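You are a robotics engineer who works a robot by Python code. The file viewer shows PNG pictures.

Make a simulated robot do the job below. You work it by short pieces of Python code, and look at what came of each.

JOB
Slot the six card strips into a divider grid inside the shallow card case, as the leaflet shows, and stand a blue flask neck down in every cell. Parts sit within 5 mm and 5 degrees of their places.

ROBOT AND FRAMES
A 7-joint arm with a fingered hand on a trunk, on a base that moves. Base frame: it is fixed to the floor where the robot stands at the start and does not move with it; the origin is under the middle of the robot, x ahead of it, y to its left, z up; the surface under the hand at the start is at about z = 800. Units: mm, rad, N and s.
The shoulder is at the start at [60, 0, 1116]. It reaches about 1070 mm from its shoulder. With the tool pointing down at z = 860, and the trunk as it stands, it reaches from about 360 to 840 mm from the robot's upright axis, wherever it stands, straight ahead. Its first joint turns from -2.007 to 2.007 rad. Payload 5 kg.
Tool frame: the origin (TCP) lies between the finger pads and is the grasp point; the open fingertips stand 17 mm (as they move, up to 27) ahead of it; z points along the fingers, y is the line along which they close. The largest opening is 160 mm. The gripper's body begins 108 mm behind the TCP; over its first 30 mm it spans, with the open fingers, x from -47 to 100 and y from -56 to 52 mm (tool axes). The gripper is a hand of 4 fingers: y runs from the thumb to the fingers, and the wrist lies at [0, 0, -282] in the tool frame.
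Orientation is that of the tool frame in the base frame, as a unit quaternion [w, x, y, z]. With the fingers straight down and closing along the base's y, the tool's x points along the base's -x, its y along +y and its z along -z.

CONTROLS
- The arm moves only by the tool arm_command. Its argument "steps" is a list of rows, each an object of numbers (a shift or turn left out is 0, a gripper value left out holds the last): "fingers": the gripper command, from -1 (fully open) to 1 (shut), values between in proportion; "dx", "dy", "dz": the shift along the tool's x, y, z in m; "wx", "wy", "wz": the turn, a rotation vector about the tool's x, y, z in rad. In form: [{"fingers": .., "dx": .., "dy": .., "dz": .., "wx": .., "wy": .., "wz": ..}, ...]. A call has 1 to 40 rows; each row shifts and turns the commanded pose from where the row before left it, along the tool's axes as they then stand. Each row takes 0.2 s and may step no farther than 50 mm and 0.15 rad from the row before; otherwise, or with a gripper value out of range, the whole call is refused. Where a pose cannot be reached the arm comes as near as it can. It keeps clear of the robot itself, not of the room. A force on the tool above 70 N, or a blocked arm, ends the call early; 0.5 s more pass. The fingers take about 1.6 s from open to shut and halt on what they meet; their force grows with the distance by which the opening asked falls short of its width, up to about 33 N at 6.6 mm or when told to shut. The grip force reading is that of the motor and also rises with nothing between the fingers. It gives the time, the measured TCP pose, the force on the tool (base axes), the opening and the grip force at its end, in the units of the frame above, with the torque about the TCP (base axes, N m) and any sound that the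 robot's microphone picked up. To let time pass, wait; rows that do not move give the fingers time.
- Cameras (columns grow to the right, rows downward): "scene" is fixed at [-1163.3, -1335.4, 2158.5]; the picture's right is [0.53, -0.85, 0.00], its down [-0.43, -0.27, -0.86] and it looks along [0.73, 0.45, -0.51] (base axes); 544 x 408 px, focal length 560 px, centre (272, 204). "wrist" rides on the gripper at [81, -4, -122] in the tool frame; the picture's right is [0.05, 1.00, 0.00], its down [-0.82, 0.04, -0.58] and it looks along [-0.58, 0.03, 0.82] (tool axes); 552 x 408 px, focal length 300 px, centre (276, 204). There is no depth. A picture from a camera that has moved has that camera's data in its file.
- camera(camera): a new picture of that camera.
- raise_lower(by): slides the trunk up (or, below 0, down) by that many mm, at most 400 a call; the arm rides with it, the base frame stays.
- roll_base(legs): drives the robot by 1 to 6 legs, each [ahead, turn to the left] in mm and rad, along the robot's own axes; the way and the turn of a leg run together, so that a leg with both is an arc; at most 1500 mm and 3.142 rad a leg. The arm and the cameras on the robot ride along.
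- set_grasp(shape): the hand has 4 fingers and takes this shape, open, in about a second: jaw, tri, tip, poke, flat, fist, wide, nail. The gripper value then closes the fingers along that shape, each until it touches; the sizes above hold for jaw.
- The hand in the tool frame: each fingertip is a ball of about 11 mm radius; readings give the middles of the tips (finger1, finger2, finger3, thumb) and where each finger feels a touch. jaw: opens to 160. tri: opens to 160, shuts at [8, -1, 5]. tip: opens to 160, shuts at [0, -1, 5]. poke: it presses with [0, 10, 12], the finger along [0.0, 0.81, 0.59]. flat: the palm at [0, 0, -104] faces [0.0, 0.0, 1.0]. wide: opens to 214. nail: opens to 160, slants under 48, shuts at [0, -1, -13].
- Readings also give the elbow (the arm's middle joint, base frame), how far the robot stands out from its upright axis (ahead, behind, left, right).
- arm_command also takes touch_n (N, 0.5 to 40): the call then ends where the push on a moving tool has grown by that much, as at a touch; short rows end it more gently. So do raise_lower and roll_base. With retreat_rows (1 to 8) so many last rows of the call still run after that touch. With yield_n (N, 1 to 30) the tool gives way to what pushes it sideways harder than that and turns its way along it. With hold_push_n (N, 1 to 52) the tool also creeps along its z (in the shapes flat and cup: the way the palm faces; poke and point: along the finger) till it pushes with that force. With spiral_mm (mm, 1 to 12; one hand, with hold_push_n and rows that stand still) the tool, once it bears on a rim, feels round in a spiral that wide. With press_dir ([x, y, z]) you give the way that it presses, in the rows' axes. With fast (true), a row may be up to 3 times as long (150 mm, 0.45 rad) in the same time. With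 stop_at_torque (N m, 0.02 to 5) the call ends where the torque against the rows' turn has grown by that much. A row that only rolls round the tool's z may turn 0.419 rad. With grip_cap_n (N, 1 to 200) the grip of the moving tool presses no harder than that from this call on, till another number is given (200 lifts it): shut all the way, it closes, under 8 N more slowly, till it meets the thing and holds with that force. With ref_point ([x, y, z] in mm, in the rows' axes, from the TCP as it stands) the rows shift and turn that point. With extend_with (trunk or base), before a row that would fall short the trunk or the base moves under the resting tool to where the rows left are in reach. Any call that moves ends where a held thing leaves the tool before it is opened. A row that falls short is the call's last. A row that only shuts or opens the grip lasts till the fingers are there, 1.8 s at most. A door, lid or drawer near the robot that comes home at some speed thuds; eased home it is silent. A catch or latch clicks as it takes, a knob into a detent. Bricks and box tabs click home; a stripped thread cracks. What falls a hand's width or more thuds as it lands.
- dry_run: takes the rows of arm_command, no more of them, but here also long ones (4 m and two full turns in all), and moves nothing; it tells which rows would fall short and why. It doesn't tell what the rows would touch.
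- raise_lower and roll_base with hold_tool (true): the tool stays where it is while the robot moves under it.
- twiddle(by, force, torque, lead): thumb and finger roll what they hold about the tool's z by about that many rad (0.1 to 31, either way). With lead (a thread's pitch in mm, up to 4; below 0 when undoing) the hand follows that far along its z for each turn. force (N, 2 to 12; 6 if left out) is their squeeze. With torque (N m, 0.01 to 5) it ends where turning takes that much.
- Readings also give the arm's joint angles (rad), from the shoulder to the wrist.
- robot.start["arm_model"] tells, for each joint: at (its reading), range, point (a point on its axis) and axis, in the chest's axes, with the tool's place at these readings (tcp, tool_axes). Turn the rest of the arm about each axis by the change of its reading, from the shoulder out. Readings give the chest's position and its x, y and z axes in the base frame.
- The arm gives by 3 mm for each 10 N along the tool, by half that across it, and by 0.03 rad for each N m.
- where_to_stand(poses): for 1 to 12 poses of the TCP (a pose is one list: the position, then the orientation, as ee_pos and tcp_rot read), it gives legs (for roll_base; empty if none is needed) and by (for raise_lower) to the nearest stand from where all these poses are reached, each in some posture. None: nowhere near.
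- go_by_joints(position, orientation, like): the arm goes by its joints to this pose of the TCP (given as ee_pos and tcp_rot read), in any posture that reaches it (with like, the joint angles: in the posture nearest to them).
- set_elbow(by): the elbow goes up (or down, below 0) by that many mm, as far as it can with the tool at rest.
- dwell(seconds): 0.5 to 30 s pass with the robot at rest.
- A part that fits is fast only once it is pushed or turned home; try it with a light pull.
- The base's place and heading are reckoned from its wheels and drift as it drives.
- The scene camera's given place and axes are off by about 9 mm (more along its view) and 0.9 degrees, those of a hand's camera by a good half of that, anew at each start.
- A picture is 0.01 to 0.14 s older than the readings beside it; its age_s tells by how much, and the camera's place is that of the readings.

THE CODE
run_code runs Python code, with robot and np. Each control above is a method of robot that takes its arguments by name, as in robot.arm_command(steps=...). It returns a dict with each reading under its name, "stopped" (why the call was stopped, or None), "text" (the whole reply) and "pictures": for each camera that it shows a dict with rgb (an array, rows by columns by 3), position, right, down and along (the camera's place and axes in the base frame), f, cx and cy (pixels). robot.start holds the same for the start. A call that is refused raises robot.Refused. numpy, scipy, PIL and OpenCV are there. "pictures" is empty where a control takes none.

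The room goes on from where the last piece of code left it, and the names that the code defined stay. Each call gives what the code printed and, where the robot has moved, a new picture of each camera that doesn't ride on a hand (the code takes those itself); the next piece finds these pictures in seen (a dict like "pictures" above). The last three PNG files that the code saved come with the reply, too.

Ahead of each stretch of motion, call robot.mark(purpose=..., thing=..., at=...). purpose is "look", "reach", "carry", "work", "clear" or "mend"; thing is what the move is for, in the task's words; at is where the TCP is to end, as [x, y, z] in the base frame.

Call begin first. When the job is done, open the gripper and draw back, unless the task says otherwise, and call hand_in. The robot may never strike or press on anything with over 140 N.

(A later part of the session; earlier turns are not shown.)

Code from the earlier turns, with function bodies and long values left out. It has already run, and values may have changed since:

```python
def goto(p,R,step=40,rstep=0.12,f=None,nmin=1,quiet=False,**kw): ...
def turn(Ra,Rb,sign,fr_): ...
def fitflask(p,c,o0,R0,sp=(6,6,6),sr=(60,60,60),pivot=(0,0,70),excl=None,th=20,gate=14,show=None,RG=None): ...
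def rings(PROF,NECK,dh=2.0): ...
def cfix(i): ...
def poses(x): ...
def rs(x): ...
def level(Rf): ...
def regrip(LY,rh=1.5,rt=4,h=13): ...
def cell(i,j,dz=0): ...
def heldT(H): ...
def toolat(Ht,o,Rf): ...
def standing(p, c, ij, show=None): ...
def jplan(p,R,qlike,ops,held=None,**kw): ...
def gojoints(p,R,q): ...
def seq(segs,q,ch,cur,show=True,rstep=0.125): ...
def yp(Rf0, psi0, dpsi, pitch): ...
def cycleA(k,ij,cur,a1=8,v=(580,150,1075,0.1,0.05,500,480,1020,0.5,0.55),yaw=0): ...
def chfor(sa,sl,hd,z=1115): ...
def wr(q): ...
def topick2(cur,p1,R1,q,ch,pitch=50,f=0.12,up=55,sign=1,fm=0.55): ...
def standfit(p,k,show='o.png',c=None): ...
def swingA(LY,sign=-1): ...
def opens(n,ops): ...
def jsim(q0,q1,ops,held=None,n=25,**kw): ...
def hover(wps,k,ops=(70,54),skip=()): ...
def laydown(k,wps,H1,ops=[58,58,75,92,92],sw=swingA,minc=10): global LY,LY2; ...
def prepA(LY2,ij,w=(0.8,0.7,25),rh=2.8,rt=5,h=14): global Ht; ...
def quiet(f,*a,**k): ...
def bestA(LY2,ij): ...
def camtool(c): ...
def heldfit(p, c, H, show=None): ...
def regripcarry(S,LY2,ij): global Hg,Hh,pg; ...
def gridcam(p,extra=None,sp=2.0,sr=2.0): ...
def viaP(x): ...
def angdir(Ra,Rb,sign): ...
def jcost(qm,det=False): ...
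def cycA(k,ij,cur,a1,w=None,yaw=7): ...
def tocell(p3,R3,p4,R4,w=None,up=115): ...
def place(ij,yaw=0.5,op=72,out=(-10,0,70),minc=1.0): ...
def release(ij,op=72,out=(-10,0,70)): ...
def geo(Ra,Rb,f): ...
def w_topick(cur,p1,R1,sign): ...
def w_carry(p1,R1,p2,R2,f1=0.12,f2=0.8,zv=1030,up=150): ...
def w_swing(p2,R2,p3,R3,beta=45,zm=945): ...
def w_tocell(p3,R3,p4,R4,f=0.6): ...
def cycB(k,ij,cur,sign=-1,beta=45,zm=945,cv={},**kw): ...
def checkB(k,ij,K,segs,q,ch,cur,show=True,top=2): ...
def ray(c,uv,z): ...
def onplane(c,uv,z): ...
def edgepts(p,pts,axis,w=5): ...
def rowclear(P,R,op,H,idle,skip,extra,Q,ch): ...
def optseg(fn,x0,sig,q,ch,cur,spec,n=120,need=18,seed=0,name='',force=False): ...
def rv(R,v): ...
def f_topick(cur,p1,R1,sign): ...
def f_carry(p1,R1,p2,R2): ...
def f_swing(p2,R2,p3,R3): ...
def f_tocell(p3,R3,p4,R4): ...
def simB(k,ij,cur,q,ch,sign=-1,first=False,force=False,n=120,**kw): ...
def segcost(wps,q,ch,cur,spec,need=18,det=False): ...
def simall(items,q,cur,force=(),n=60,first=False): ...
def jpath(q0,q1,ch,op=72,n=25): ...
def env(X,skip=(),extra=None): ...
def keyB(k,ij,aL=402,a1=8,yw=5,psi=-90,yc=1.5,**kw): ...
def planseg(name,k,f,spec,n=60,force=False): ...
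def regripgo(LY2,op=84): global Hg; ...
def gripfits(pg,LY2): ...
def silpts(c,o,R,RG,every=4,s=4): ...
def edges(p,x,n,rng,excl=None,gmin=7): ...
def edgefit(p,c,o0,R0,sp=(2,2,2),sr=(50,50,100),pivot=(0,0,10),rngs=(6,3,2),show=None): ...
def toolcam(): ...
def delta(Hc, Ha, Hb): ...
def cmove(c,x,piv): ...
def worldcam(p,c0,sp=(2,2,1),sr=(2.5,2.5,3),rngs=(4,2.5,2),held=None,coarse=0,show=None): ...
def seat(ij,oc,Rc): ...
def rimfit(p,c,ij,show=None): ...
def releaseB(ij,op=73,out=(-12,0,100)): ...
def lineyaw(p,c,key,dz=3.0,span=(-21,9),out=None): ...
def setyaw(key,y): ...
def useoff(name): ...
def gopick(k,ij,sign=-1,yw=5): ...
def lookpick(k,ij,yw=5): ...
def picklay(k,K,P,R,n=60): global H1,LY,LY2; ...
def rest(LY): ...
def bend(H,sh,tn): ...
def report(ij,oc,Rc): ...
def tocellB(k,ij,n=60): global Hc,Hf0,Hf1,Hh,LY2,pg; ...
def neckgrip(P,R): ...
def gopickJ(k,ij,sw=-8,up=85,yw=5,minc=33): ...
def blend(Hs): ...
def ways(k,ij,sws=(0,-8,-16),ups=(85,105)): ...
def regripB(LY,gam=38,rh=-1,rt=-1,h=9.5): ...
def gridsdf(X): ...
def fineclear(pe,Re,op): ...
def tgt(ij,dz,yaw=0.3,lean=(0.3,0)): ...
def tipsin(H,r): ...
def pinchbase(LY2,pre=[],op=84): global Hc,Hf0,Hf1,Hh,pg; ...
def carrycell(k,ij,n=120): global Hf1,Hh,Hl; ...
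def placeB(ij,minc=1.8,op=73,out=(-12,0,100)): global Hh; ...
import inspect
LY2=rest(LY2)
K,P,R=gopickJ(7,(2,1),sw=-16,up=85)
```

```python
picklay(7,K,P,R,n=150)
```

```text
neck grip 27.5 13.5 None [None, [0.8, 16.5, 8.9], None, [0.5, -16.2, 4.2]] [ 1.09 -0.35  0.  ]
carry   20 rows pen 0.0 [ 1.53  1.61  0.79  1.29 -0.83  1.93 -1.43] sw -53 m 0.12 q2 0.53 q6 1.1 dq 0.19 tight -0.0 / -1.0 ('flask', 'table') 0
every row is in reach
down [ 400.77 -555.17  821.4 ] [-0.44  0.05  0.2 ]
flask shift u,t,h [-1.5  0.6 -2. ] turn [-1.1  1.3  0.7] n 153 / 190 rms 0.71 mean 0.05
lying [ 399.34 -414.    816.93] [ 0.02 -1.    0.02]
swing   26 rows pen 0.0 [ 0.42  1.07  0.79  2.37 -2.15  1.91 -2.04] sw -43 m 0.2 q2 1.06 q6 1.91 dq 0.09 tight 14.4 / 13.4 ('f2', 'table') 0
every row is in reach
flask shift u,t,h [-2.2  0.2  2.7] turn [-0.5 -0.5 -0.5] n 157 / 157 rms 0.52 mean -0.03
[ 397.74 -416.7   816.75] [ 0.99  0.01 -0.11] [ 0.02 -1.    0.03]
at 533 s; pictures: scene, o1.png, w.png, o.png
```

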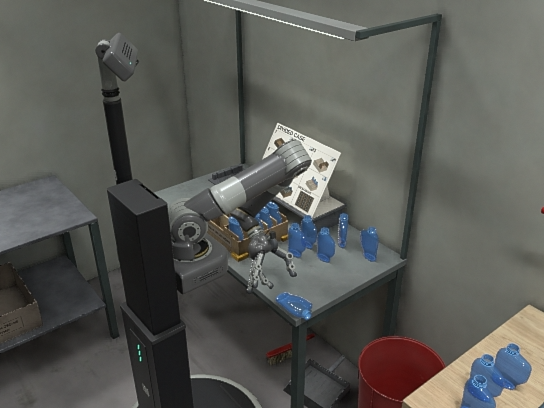

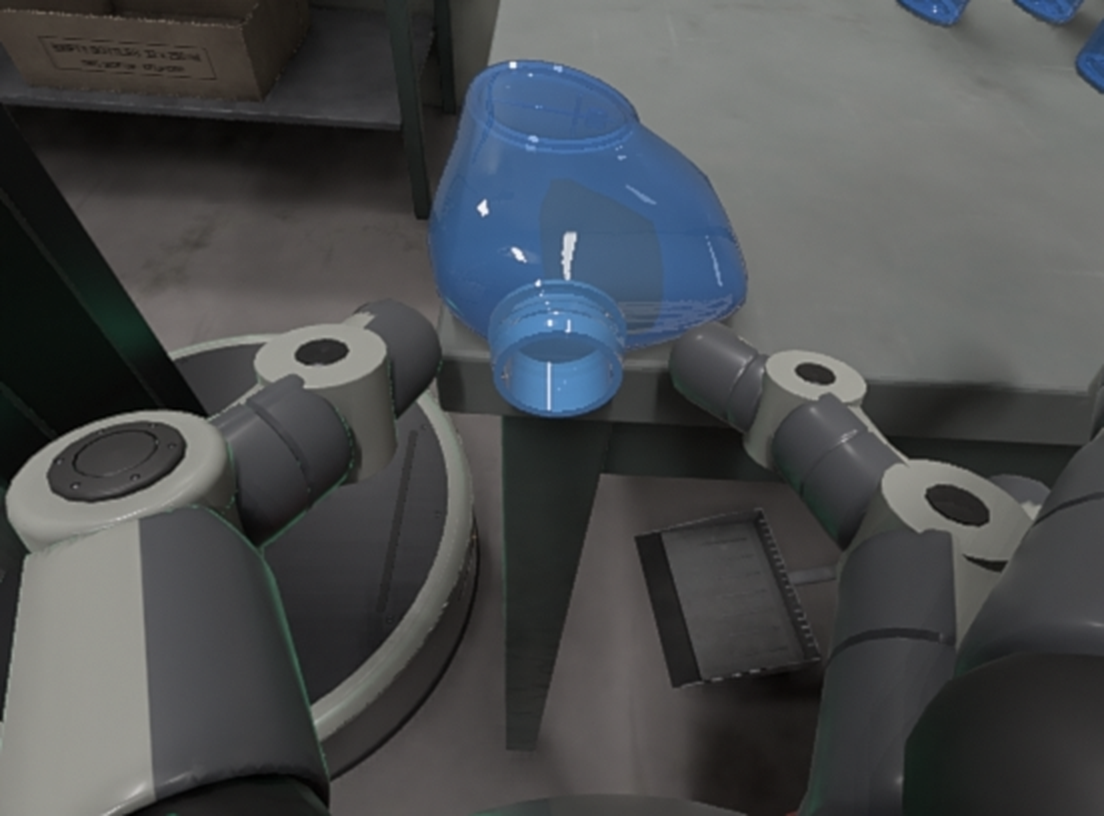

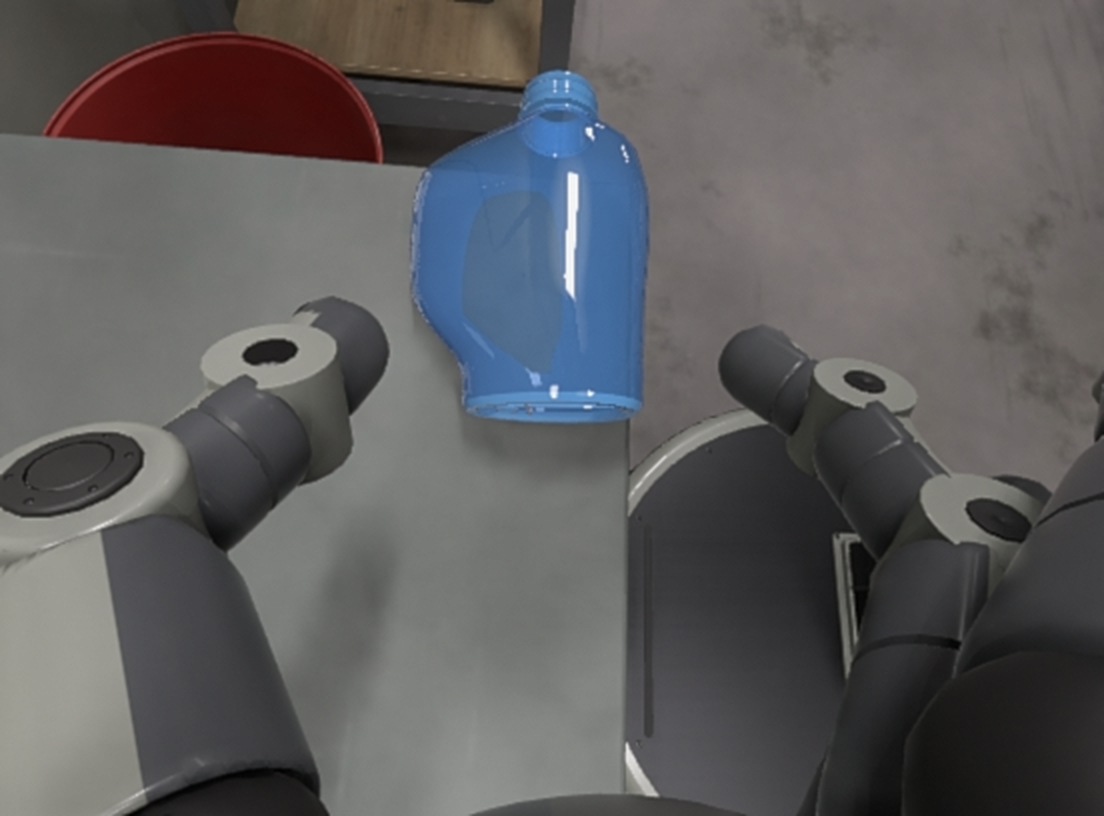

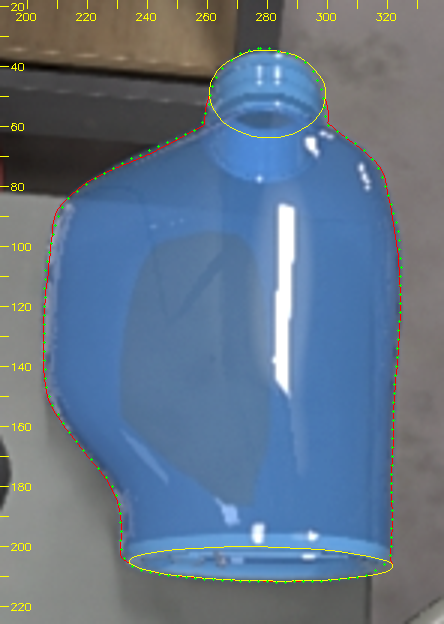

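```python
LY2=rest(LY2); pinchbase(LY2)
```

```text
4 rows; every row is in reach | q [ 0.39  1.24  0.65  2.28 -2.28  1.88 -1.96] margin 0.21 [(6.5, 'th', 'table', 3), (7.6, 'th', 'ly', 3), (9.1, 'f2', 'ly', 3), (19.6, 'f2', 'table', 3)]
touch None [ 0.62 -0.52 -0.5 ] [ 0.55 -1.13  0.01]
61.9 12.2 [None, [2.3, 32.8, 6.9], None, [-1.0, -35.3, 8.3]] [ 0.03 -0.09 -0.6 ]
flask shift u,t,h [0.5 0.  0.7] turn [-0.   0.  -0.9] n 150 / 150 rms 0.67 mean 0.08
edge shift u,t,h [0.1 0.6 0.1] turn [-0.2 -0.  -0.7] n 112 rms 0.57 mean 0.05
tips [[43.3, 6.1, 10.0], [-39.4, -4.0, 9.2]]
lifted 60.5 12.0 [None, [1.8, 33.5, 4.7], None, [-1.1, -34.4, 7.6]] None
edge shift u,t,h [ 0.  -0.5  0.2] turn [ 1.6 -0.4  0. ] n 111 rms 0.56 mean -0.01
tips [[42.3, 7.5, 8.4], [-39.4, -3.5, 9.3]]
at 537 s; pictures: scene, w.png, o.png
```

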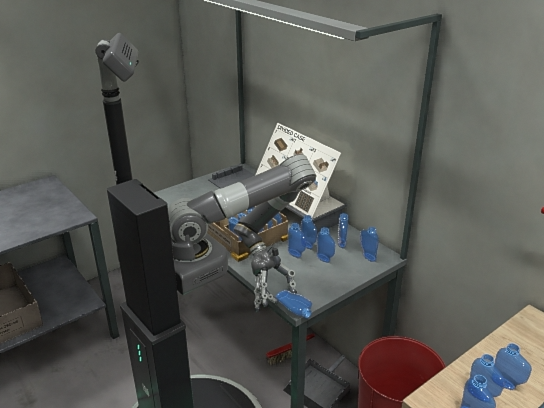

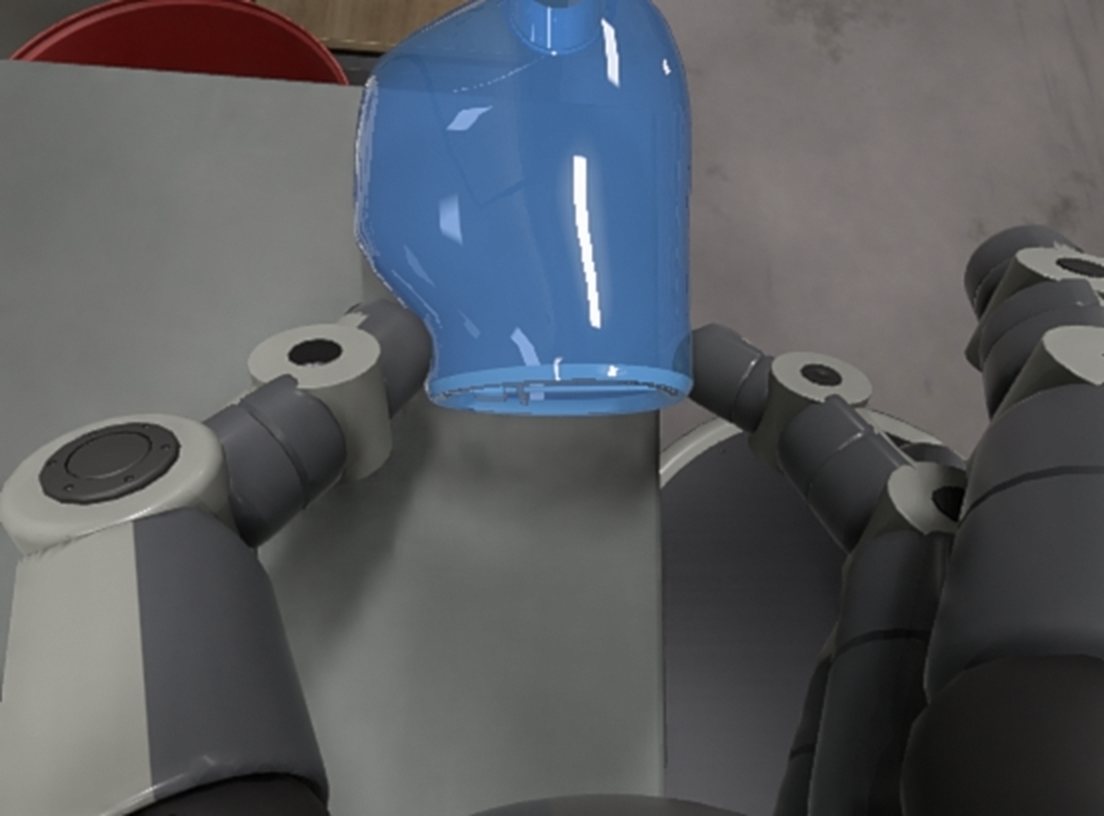

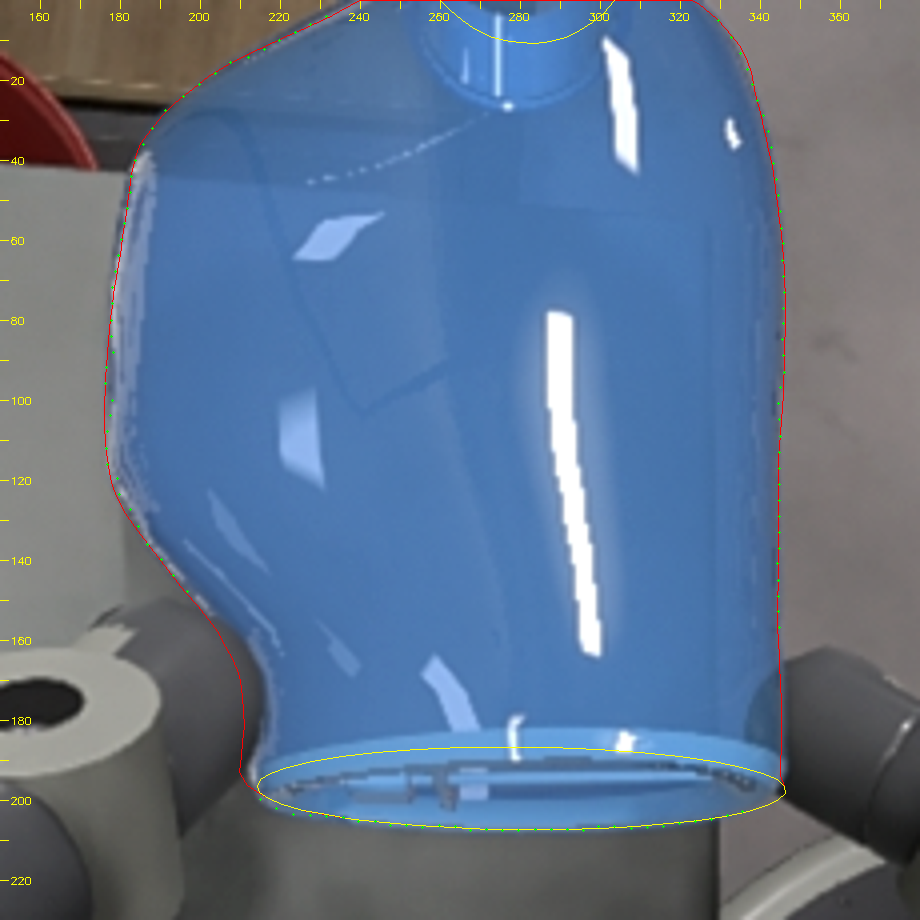

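```python
carrycell(7,(2,1))
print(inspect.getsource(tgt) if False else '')
```

```text
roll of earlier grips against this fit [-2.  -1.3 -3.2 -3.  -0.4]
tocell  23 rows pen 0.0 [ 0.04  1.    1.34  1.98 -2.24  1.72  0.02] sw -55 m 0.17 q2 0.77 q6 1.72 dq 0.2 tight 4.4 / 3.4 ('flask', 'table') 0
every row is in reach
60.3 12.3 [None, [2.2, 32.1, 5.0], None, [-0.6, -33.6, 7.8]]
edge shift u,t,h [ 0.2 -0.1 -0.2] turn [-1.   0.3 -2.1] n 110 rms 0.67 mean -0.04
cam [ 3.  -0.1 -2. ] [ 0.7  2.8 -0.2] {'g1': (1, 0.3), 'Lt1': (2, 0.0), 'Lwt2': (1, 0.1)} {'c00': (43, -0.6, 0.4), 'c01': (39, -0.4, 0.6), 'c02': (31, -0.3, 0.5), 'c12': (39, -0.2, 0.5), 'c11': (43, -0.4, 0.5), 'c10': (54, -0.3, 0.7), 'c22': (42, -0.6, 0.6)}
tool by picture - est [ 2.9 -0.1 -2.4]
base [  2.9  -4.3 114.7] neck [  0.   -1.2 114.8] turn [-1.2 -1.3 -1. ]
at 542 s; pictures: scene, w.png, o1.png, o.png
```

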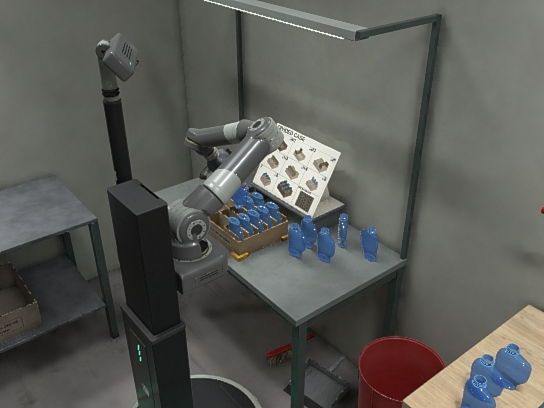

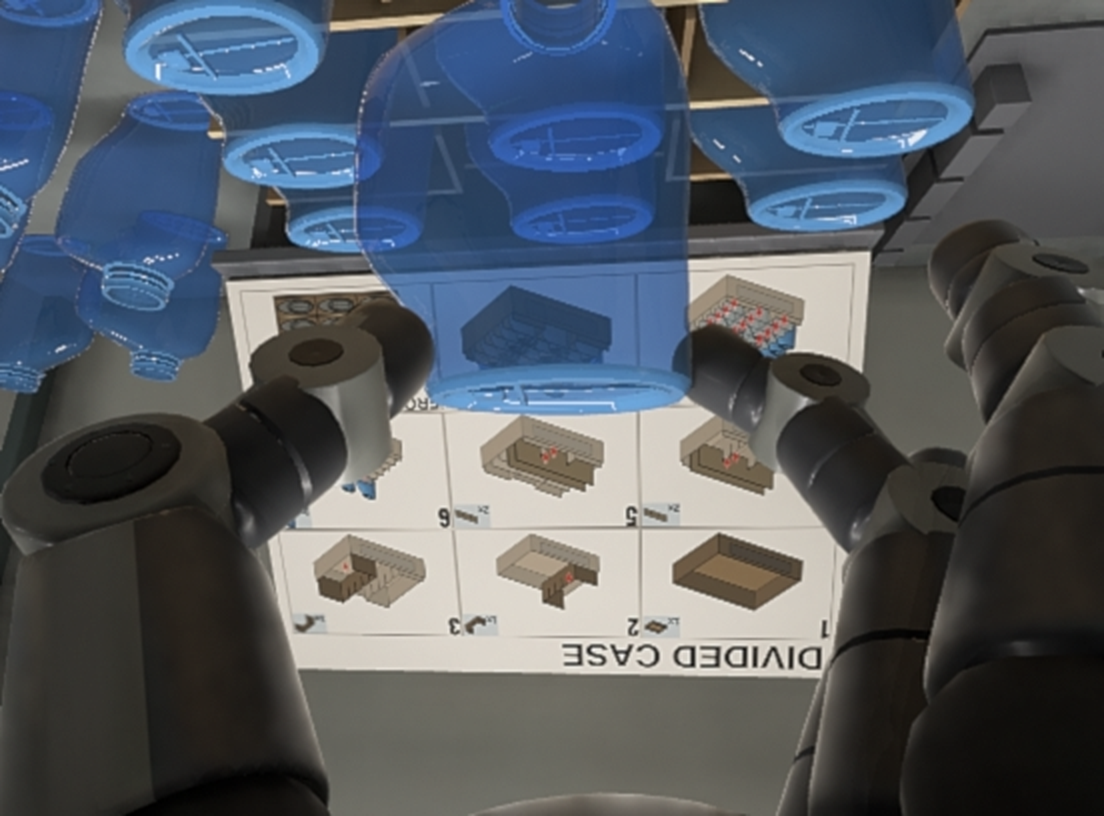

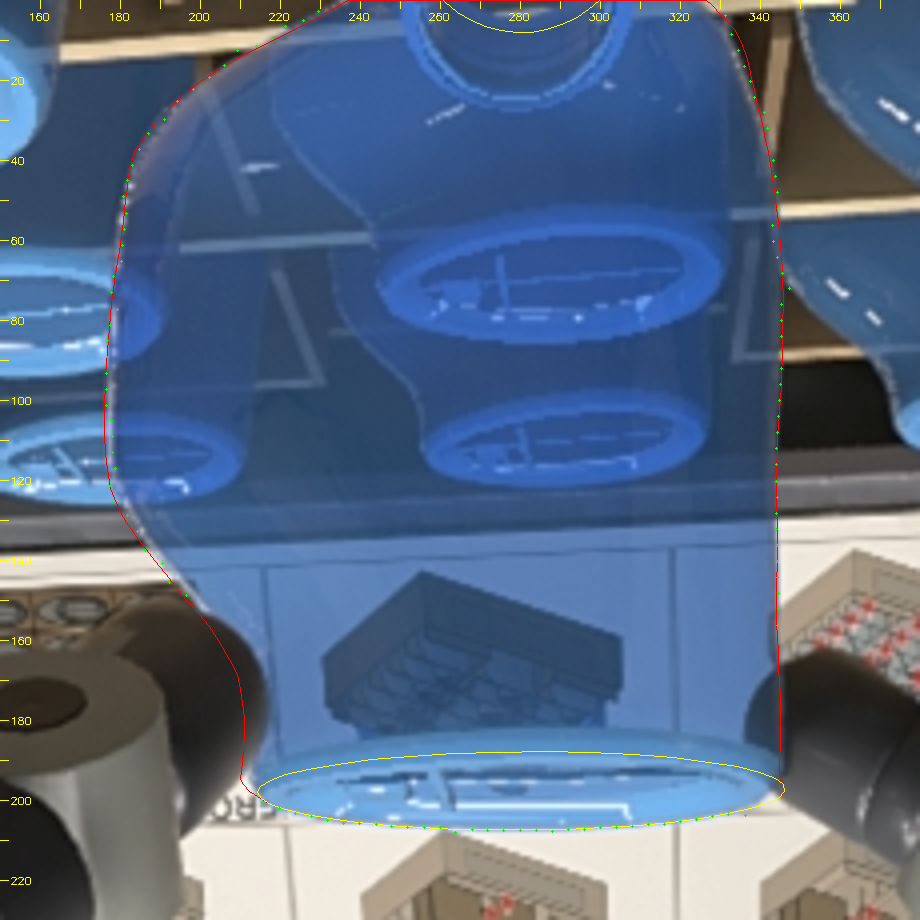

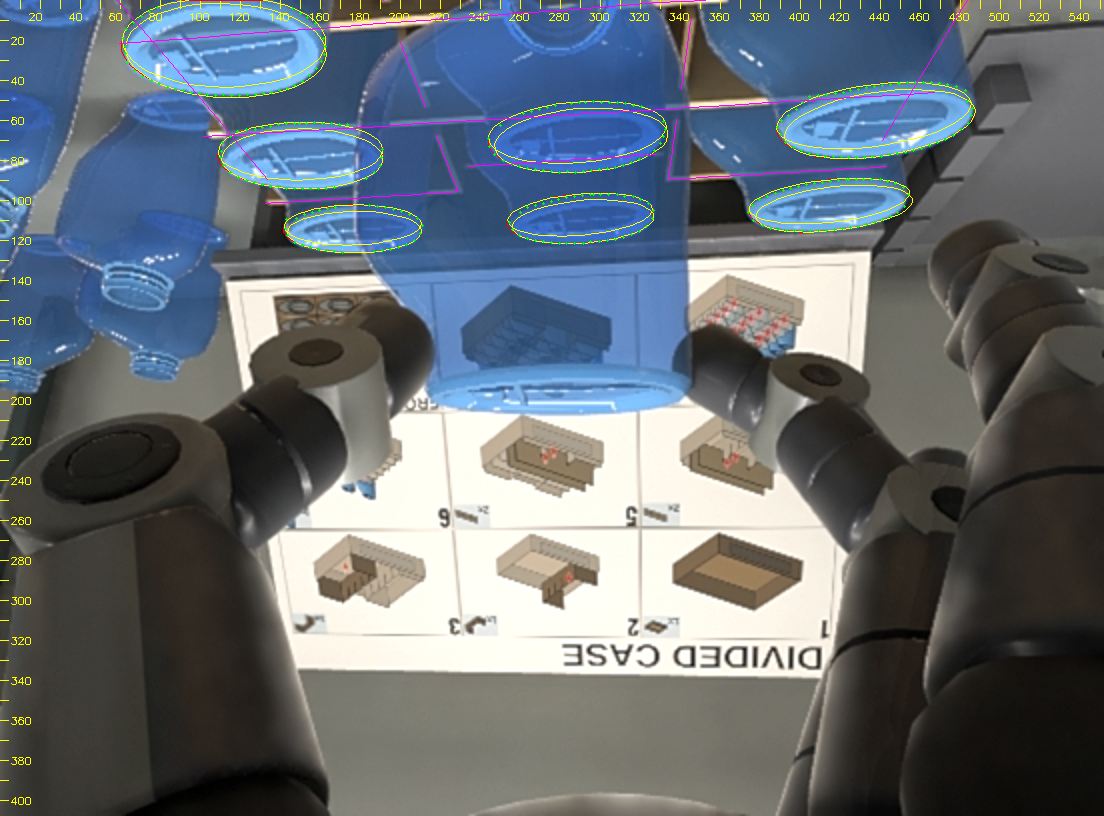

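```python
placeB((2,1))
```

```text
neck by references - by own grip [[0.8, 0.0, 0.1], [1.1, -0.1, 0.1], [0.6, -0.2, 0.2], [0.2, -0.3, 0.2], [0.7, -0.2, 0.2]]
roll of earlier grips against this fit [ 0.1  0.8 -1.1 -0.9  1.7]
every row is in reach [(3.8, 'f3', 'c10'), (7.4, 'f1', 'grid'), (10.1, 'th', 'c32'), (11.0, 'th', 'c22')]
force [-0.27 -0.42  0.6 ]
cam [0.5 1.  0.1] [ 1.7 -2.4 -2.6] {'g1': (1, 0.5), 'g2': (16, 0.1), 'g3': (6, -0.1), 'Lt1': (2, 0.0), 'Lt2': (3, 0.1), 'Lt3': (5, -0.0), 'cL': (1, 0.2)} {'c01': (40, 0.2, 1.1), 'c11': (25, -0.3, 1.0), 'c22': (41, -0.8, 0.8), 'c32': (35, -0.7, 0.6)}
base [-1.8 -2.1  8.2] neck [0.3 1.8 8.2] turn [ 0.9 -1.6 -0.6]
t 545.5 tb [549.04  61.23 938.3 ] err [-1.61 -0.95  4.92] [-3.53  4.67  2.38] F [-0.67  0.08  1.2 ] M [-0.01, -0.05, 0.03] open 60.3 grip 12.3 stop stopped in row 5: the force on the tool changed by as much as was asked; the commanded pos
    {'touch': [None, [1.7, 31.5, 5.6], None, [-1.1, -33.3, 8.3]], 'joint angles': [-0.047, 1.194, 1.164, 1.997, -2.478, 1.705, 0.197]}
touch at 0.3 [-0.67  0.08  1.2 ] [None, [1.7, 31.5, 5.6], None, [-1.1, -33.3, 8.3]]
open 72.3 None
t 548.5 tb [ 535.89   59.91 1037.  ] err [-1.15 -1.4  -1.3 ] [ 0.45 -4.41 -0.23] F [-0.5  -0.39  0.1 ] M [0.0, 0.0, -0.03] open 72.4 grip 0.1 stop 
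    {'joint angles': [0.012, 1.035, 1.326, 2.025, -2.32, 1.77, 0.08]}
cam [ 0.6  0.1 -1.1] [-0.8 -0.1 -2.4] {'g0': (2, 0.7), 'g1': (3, 0.3), 'Lt0': (2, 0.2), 'Lt1': (3, 0.2), 'Lt2': (2, 0.4), 'Lwt2': (2, 0.2), 'Rt2': (3, 0.2), 'Rt3': (3, 0.4), 'Rt4': (2, 0.3), 'Rwt': (1, -0.1), 'cL': (1, 0.3)} {'c00': (41, -0.5, 0.5), 'c01': (38, -0.3, 0.9), 'c02': (36, -0.4, 0.8), 'c12': (43, -0.2, 1.0), 'c11': (47, -0.2, 0.8), 'c10': (49, -0.5, 0.8), 'c22': (53, -0.2, 0.8), 'c32': (30, -0.8, 0.9)}
cell (2, 1) off x,y,yaw [-2.2 -2.   1.6] n 79 rms 0.58
yaw by mould line (-0.5, 23)
at 548 s; pictures: scene, o1.png, w.png, o.png
```

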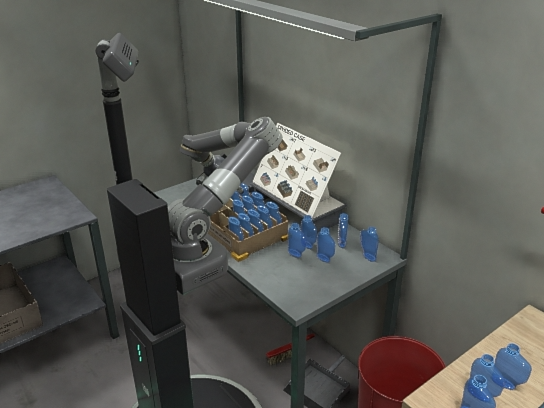

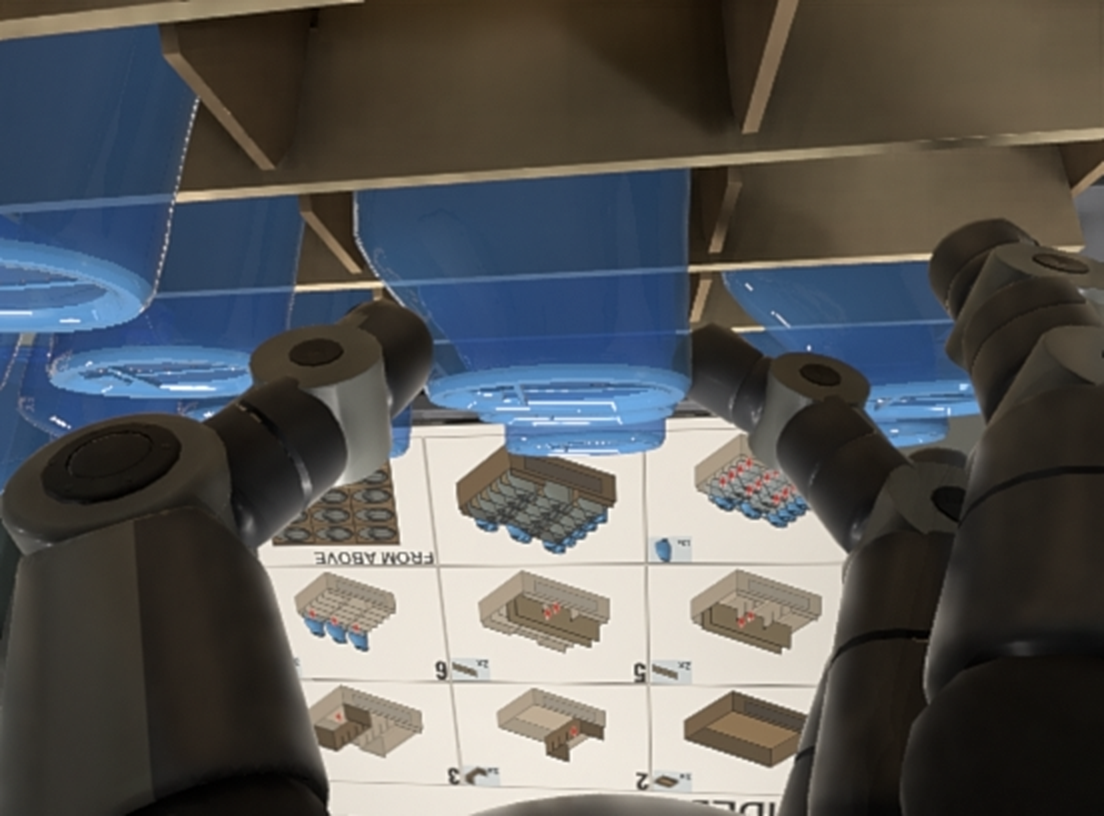

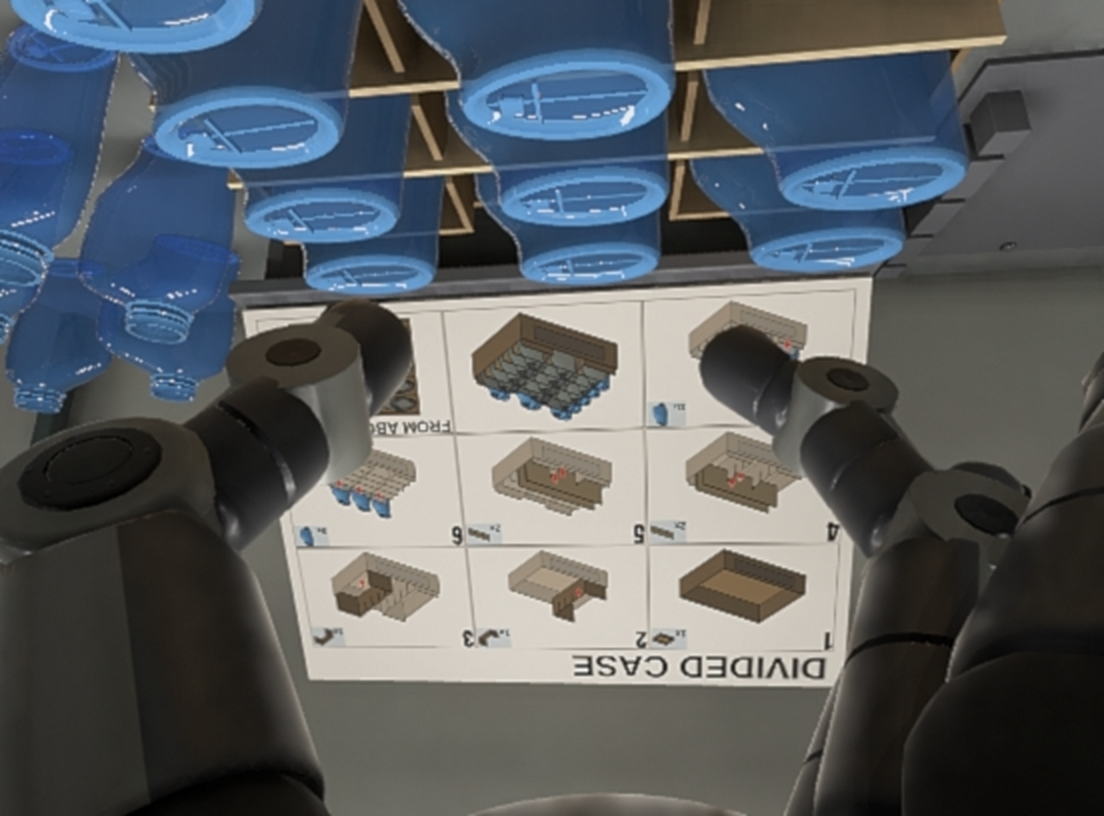

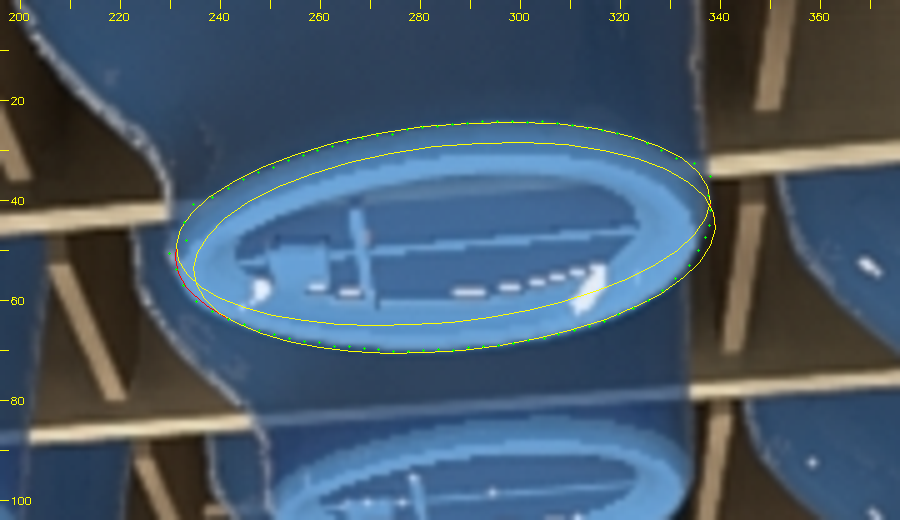

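```python
ways(8,(3,1))
```

```text
swivel -57
[(37.6, 'th', 5, 0), (57.7, 'th', 4, 0), (75.3, 'f1', 14, 0)]
85 0 [ 0.01  0.81 -0.    1.27 -0.46  1.51  1.04] (107, 79, 1038, -34, ('f1', 'c02'), np.float64(1.86))
85 -8 [ 0.12  0.81  0.19  1.27 -0.6   1.52  1.12] (86, 67, 1038, -2, ('f2', 4), np.float64(1.72))
85 -16 [ 0.23  0.84  0.38  1.27 -0.75  1.55  1.2 ] (68, 56, 1038, 16, ('f2', 4), np.float64(1.57))
105 0 [ 0.01  0.78 -0.    1.26 -0.48  1.56  1.02] (108, 85, 1044, -17, ('f1', 5), np.float64(1.84))
105 -8 [ 0.12  0.79  0.19  1.26 -0.62  1.57  1.1 ] (88, 73, 1044, 6, ('f1', 'c02'), np.float64(1.7))
105 -16 [ 0.23  0.82  0.38  1.26 -0.76  1.59  1.17] (70, 61, 1044, 25, ('f2', 'c02'), np.float64(1.56))
at 548 s; pictures: none, as the robot has not moved
```

```python
ways(8,(3,1),sws=(-22,-28,-34),ups=(85,105))
import dis
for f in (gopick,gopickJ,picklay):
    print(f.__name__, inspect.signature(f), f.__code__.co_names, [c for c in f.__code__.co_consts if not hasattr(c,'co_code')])
```

```text
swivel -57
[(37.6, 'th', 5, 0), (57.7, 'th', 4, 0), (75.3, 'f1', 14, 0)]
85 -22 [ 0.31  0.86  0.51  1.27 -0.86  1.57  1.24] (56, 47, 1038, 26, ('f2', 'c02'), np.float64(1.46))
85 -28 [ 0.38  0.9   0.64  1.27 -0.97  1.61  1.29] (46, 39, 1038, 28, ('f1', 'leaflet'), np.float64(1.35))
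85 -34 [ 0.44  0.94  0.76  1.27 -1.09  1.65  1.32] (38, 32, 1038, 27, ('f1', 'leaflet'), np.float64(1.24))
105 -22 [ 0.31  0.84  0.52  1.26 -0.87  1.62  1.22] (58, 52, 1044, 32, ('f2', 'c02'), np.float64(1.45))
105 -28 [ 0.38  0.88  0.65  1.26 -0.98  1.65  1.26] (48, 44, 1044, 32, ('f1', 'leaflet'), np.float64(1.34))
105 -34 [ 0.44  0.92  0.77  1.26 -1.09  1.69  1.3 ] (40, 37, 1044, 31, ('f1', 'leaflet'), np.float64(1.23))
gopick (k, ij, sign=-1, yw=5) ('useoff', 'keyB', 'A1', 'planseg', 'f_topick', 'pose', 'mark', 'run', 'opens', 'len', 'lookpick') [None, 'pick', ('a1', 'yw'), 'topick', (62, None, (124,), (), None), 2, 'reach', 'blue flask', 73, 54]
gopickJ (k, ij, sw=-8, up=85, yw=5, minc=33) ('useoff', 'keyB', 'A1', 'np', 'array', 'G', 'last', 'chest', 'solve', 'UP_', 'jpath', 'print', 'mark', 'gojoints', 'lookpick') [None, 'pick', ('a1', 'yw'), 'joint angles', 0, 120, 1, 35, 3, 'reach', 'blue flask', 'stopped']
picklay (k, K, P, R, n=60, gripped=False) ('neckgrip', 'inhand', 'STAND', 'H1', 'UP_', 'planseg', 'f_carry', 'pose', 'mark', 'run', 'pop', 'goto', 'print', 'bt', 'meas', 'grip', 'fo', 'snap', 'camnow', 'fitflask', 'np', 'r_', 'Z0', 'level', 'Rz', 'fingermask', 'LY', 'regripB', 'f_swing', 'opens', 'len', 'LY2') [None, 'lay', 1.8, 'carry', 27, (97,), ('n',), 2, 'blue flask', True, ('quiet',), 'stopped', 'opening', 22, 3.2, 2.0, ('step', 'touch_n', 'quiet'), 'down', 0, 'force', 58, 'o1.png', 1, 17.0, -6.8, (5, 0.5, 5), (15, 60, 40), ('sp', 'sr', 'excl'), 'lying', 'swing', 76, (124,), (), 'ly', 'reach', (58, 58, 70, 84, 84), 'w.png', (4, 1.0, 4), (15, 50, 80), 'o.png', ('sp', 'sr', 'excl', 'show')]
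at 548 s; pictures: none, as the robot has not moved
```

```python
ways(8,(3,1),sws=(-16,-20,-24),ups=(115,125))
```

```text
swivel -57
[(37.6, 'th', 5, 0), (57.7, 'th', 4, 0), (75.3, 'f1', 14, 0)]
115 -16 [ 0.24  0.81  0.39  1.25 -0.77  1.62  1.16] (71, 56, 1054, 28, ('f2', 'c02'), np.float64(1.55))
115 -20 [ 0.29  0.82  0.48  1.25 -0.84  1.63  1.19] (63, 51, 1054, 33, ('f2', 'c02'), np.float64(1.48))
115 -24 [ 0.33  0.84  0.57  1.25 -0.91  1.65  1.22] (55, 45, 1054, 36, ('f1', 'leaflet'), np.float64(1.41))
125 -16 [ 0.24  0.8   0.39  1.24 -0.78  1.64  1.15] (72, 53, 1064, 31, ('f2', 'c02'), np.float64(1.54))
125 -20 [ 0.29  0.81  0.48  1.24 -0.85  1.66  1.18] (64, 47, 1064, 36, ('f2', 'c02'), np.float64(1.47))
125 -24 [ 0.34  0.83  0.57  1.24 -0.92  1.68  1.21] (56, 41, 1064, 38, ('f1', 'leaflet'), np.float64(1.4))
at 548 s; pictures: none, as the robot has not moved
```

```python
K,P,R=gopickJ(8,(3,1),sw=-24,up=115)
```

```text
[ 0.33  0.84  0.57  1.25 -0.91  1.65  1.22] (55, 45, 1054, 36, ('f1', 'leaflet'), np.float64(1.41))
Traceback (most recent call last):
  File "code205", line 1, in <module>
    K,P,R=gopickJ(8,(3,1),sw=-24,up=115)
          ~~~~~~~^^^^^^^^^^^^^^^^^^^^^^^
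  File "code174", line 8, in gopickJ
    qe=solve(p1+UP_*up,R1,ch,sw); j=jpath(q,qe,ch); print(qe,j); assert j[0]<120 and j[1]<35 and j[3]>minc
                                                                        ^^^^^^^^^^^^^^^^^^^^^^^^^^^^^^^^^^
AssertionError
at 548 s; pictures: none, as the robot has not moved
```

```python
ways(8,(3,1),sws=(-8,-16,-20),ups=(140,160,180))
```

```text
swivel -57
[(37.6, 'th', 5, 0), (57.7, 'th', 4, 0), (75.3, 'f1', 14, 0)]
140 -8 [ 0.13  0.76  0.2   1.22 -0.65  1.66  1.06] (91, 59, 1079, 17, ('f1', 'c02'), np.float64(1.67))
140 -16 [ 0.24  0.78  0.39  1.22 -0.79  1.68  1.13] (73, 47, 1079, 35, ('f2', 'c02'), np.float64(1.53))
140 -20 [ 0.29  0.8   0.49  1.22 -0.86  1.69  1.16] (65, 41, 1079, 40, ('f2', 'c02'), np.float64(1.46))
160 -8 [ 0.13  0.74  0.2   1.2  -0.67  1.71  1.04] (93, 52, 1099, 24, ('f1', 'c02'), np.float64(1.65))
160 -16 [ 0.24  0.76  0.4   1.2  -0.81  1.73  1.1 ] (75, 40, 1099, 40, ('f2', 'c02'), np.float64(1.51))
160 -20 [ 0.29  0.78  0.49  1.2  -0.87  1.75  1.13] (68, 35, 1099, 45, ('f1', 'leaflet'), np.float64(1.45))
180 -8 [ 0.13  0.73  0.2   1.18 -0.69  1.76  1.01] (95, 46, 1119, 30, ('f1', 'c02'), np.float64(1.63))
180 -16 [ 0.24  0.75  0.4   1.18 -0.82  1.78  1.07] (78, 34, 1119, 45, ('f2', 'c02'), np.float64(1.5))
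180 -20 [ 0.29  0.77  0.5   1.18 -0.89  1.8   1.1 ] (70, 29, 1119, 47, ('f1', 'leaflet'), np.float64(1.43))
at 548 s; pictures: none, as the robot has not moved
```

```python
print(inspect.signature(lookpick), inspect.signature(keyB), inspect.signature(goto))
K,P,R=gopickJ(8,(3,1),sw=-16,up=180)
```

```text
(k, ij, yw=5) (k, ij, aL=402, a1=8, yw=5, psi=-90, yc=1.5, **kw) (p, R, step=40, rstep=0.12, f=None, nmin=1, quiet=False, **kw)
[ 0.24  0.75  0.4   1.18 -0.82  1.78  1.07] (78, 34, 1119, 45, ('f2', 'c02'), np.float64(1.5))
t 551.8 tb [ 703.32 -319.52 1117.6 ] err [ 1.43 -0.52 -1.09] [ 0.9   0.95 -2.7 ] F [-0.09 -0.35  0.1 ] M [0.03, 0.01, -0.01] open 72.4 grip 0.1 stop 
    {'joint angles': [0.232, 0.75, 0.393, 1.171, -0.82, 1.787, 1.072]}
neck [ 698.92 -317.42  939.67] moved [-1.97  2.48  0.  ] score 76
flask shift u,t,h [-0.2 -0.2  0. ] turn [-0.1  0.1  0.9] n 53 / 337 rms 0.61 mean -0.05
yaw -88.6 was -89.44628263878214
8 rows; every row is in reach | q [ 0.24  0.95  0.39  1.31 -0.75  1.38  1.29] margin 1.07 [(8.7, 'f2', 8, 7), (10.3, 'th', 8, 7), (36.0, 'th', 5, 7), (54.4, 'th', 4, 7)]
at 552 s; pictures: scene, w.png, o.png
```

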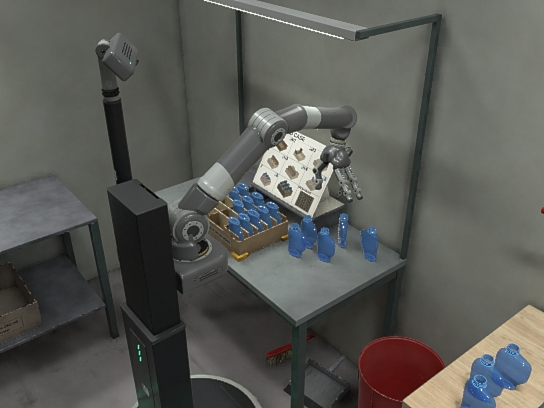

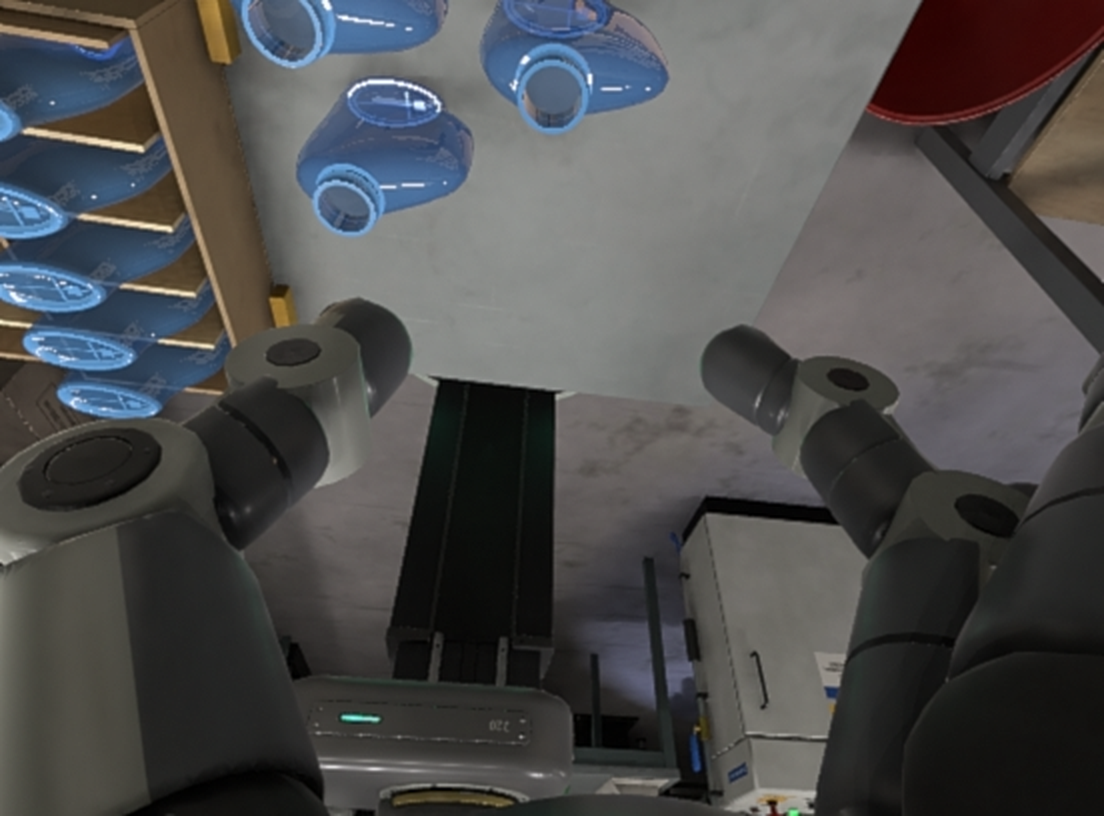

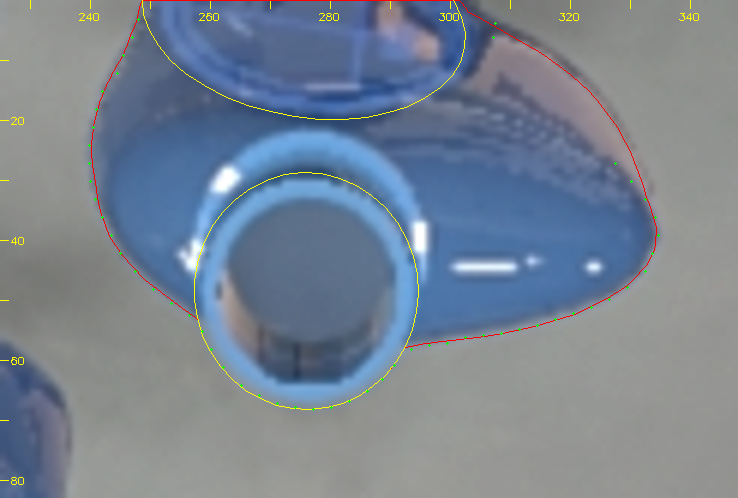

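```python
picklay(8,K,P,R,n=150)
```

```text
neck grip 28.0 14.1 None [None, [0.3, 16.8, 7.0], None, [1.5, -15.5, 4.5]] [-0.2  -0.92  0.7 ]
carry   23 rows pen 0.2 [ 1.52  1.66  0.79  1.22 -0.86  2.03 -1.49] sw -54 m 0.11 q2 0.74 q6 1.1 dq 0.2 tight -0.0 / -1.0 ('flask', 'table') 0
every row is in reach
down [ 402.   -551.84  819.5 ] [0.32 0.01 0.4 ]
flask shift u,t,h [-2.2  1.  -2.4] turn [-0.8  1.9  1.2] n 145 / 195 rms 0.75 mean 0.18
lying [ 398.12 -412.17  817.92] [ 0.03 -1.    0.01]
swing   26 rows pen 0.0 [ 0.45  1.1   0.82  2.37 -2.21  1.98 -2.08] sw -46 m 0.19 q2 1.1 q6 1.98 dq 0.1 tight 12.9 / 11.9 ('f2', 'table') 0
every row is in reach
flask shift u,t,h [-2.2  0.6  2.8] turn [-0.6 -0.6 -0.7] n 158 / 158 rms 0.52 mean -0.01
[ 396.74 -415.    817.99] [ 0.99  0.02 -0.11] [ 0.02 -1.    0.02]
at 570 s; pictures: scene, o1.png, w.png, o.png
```

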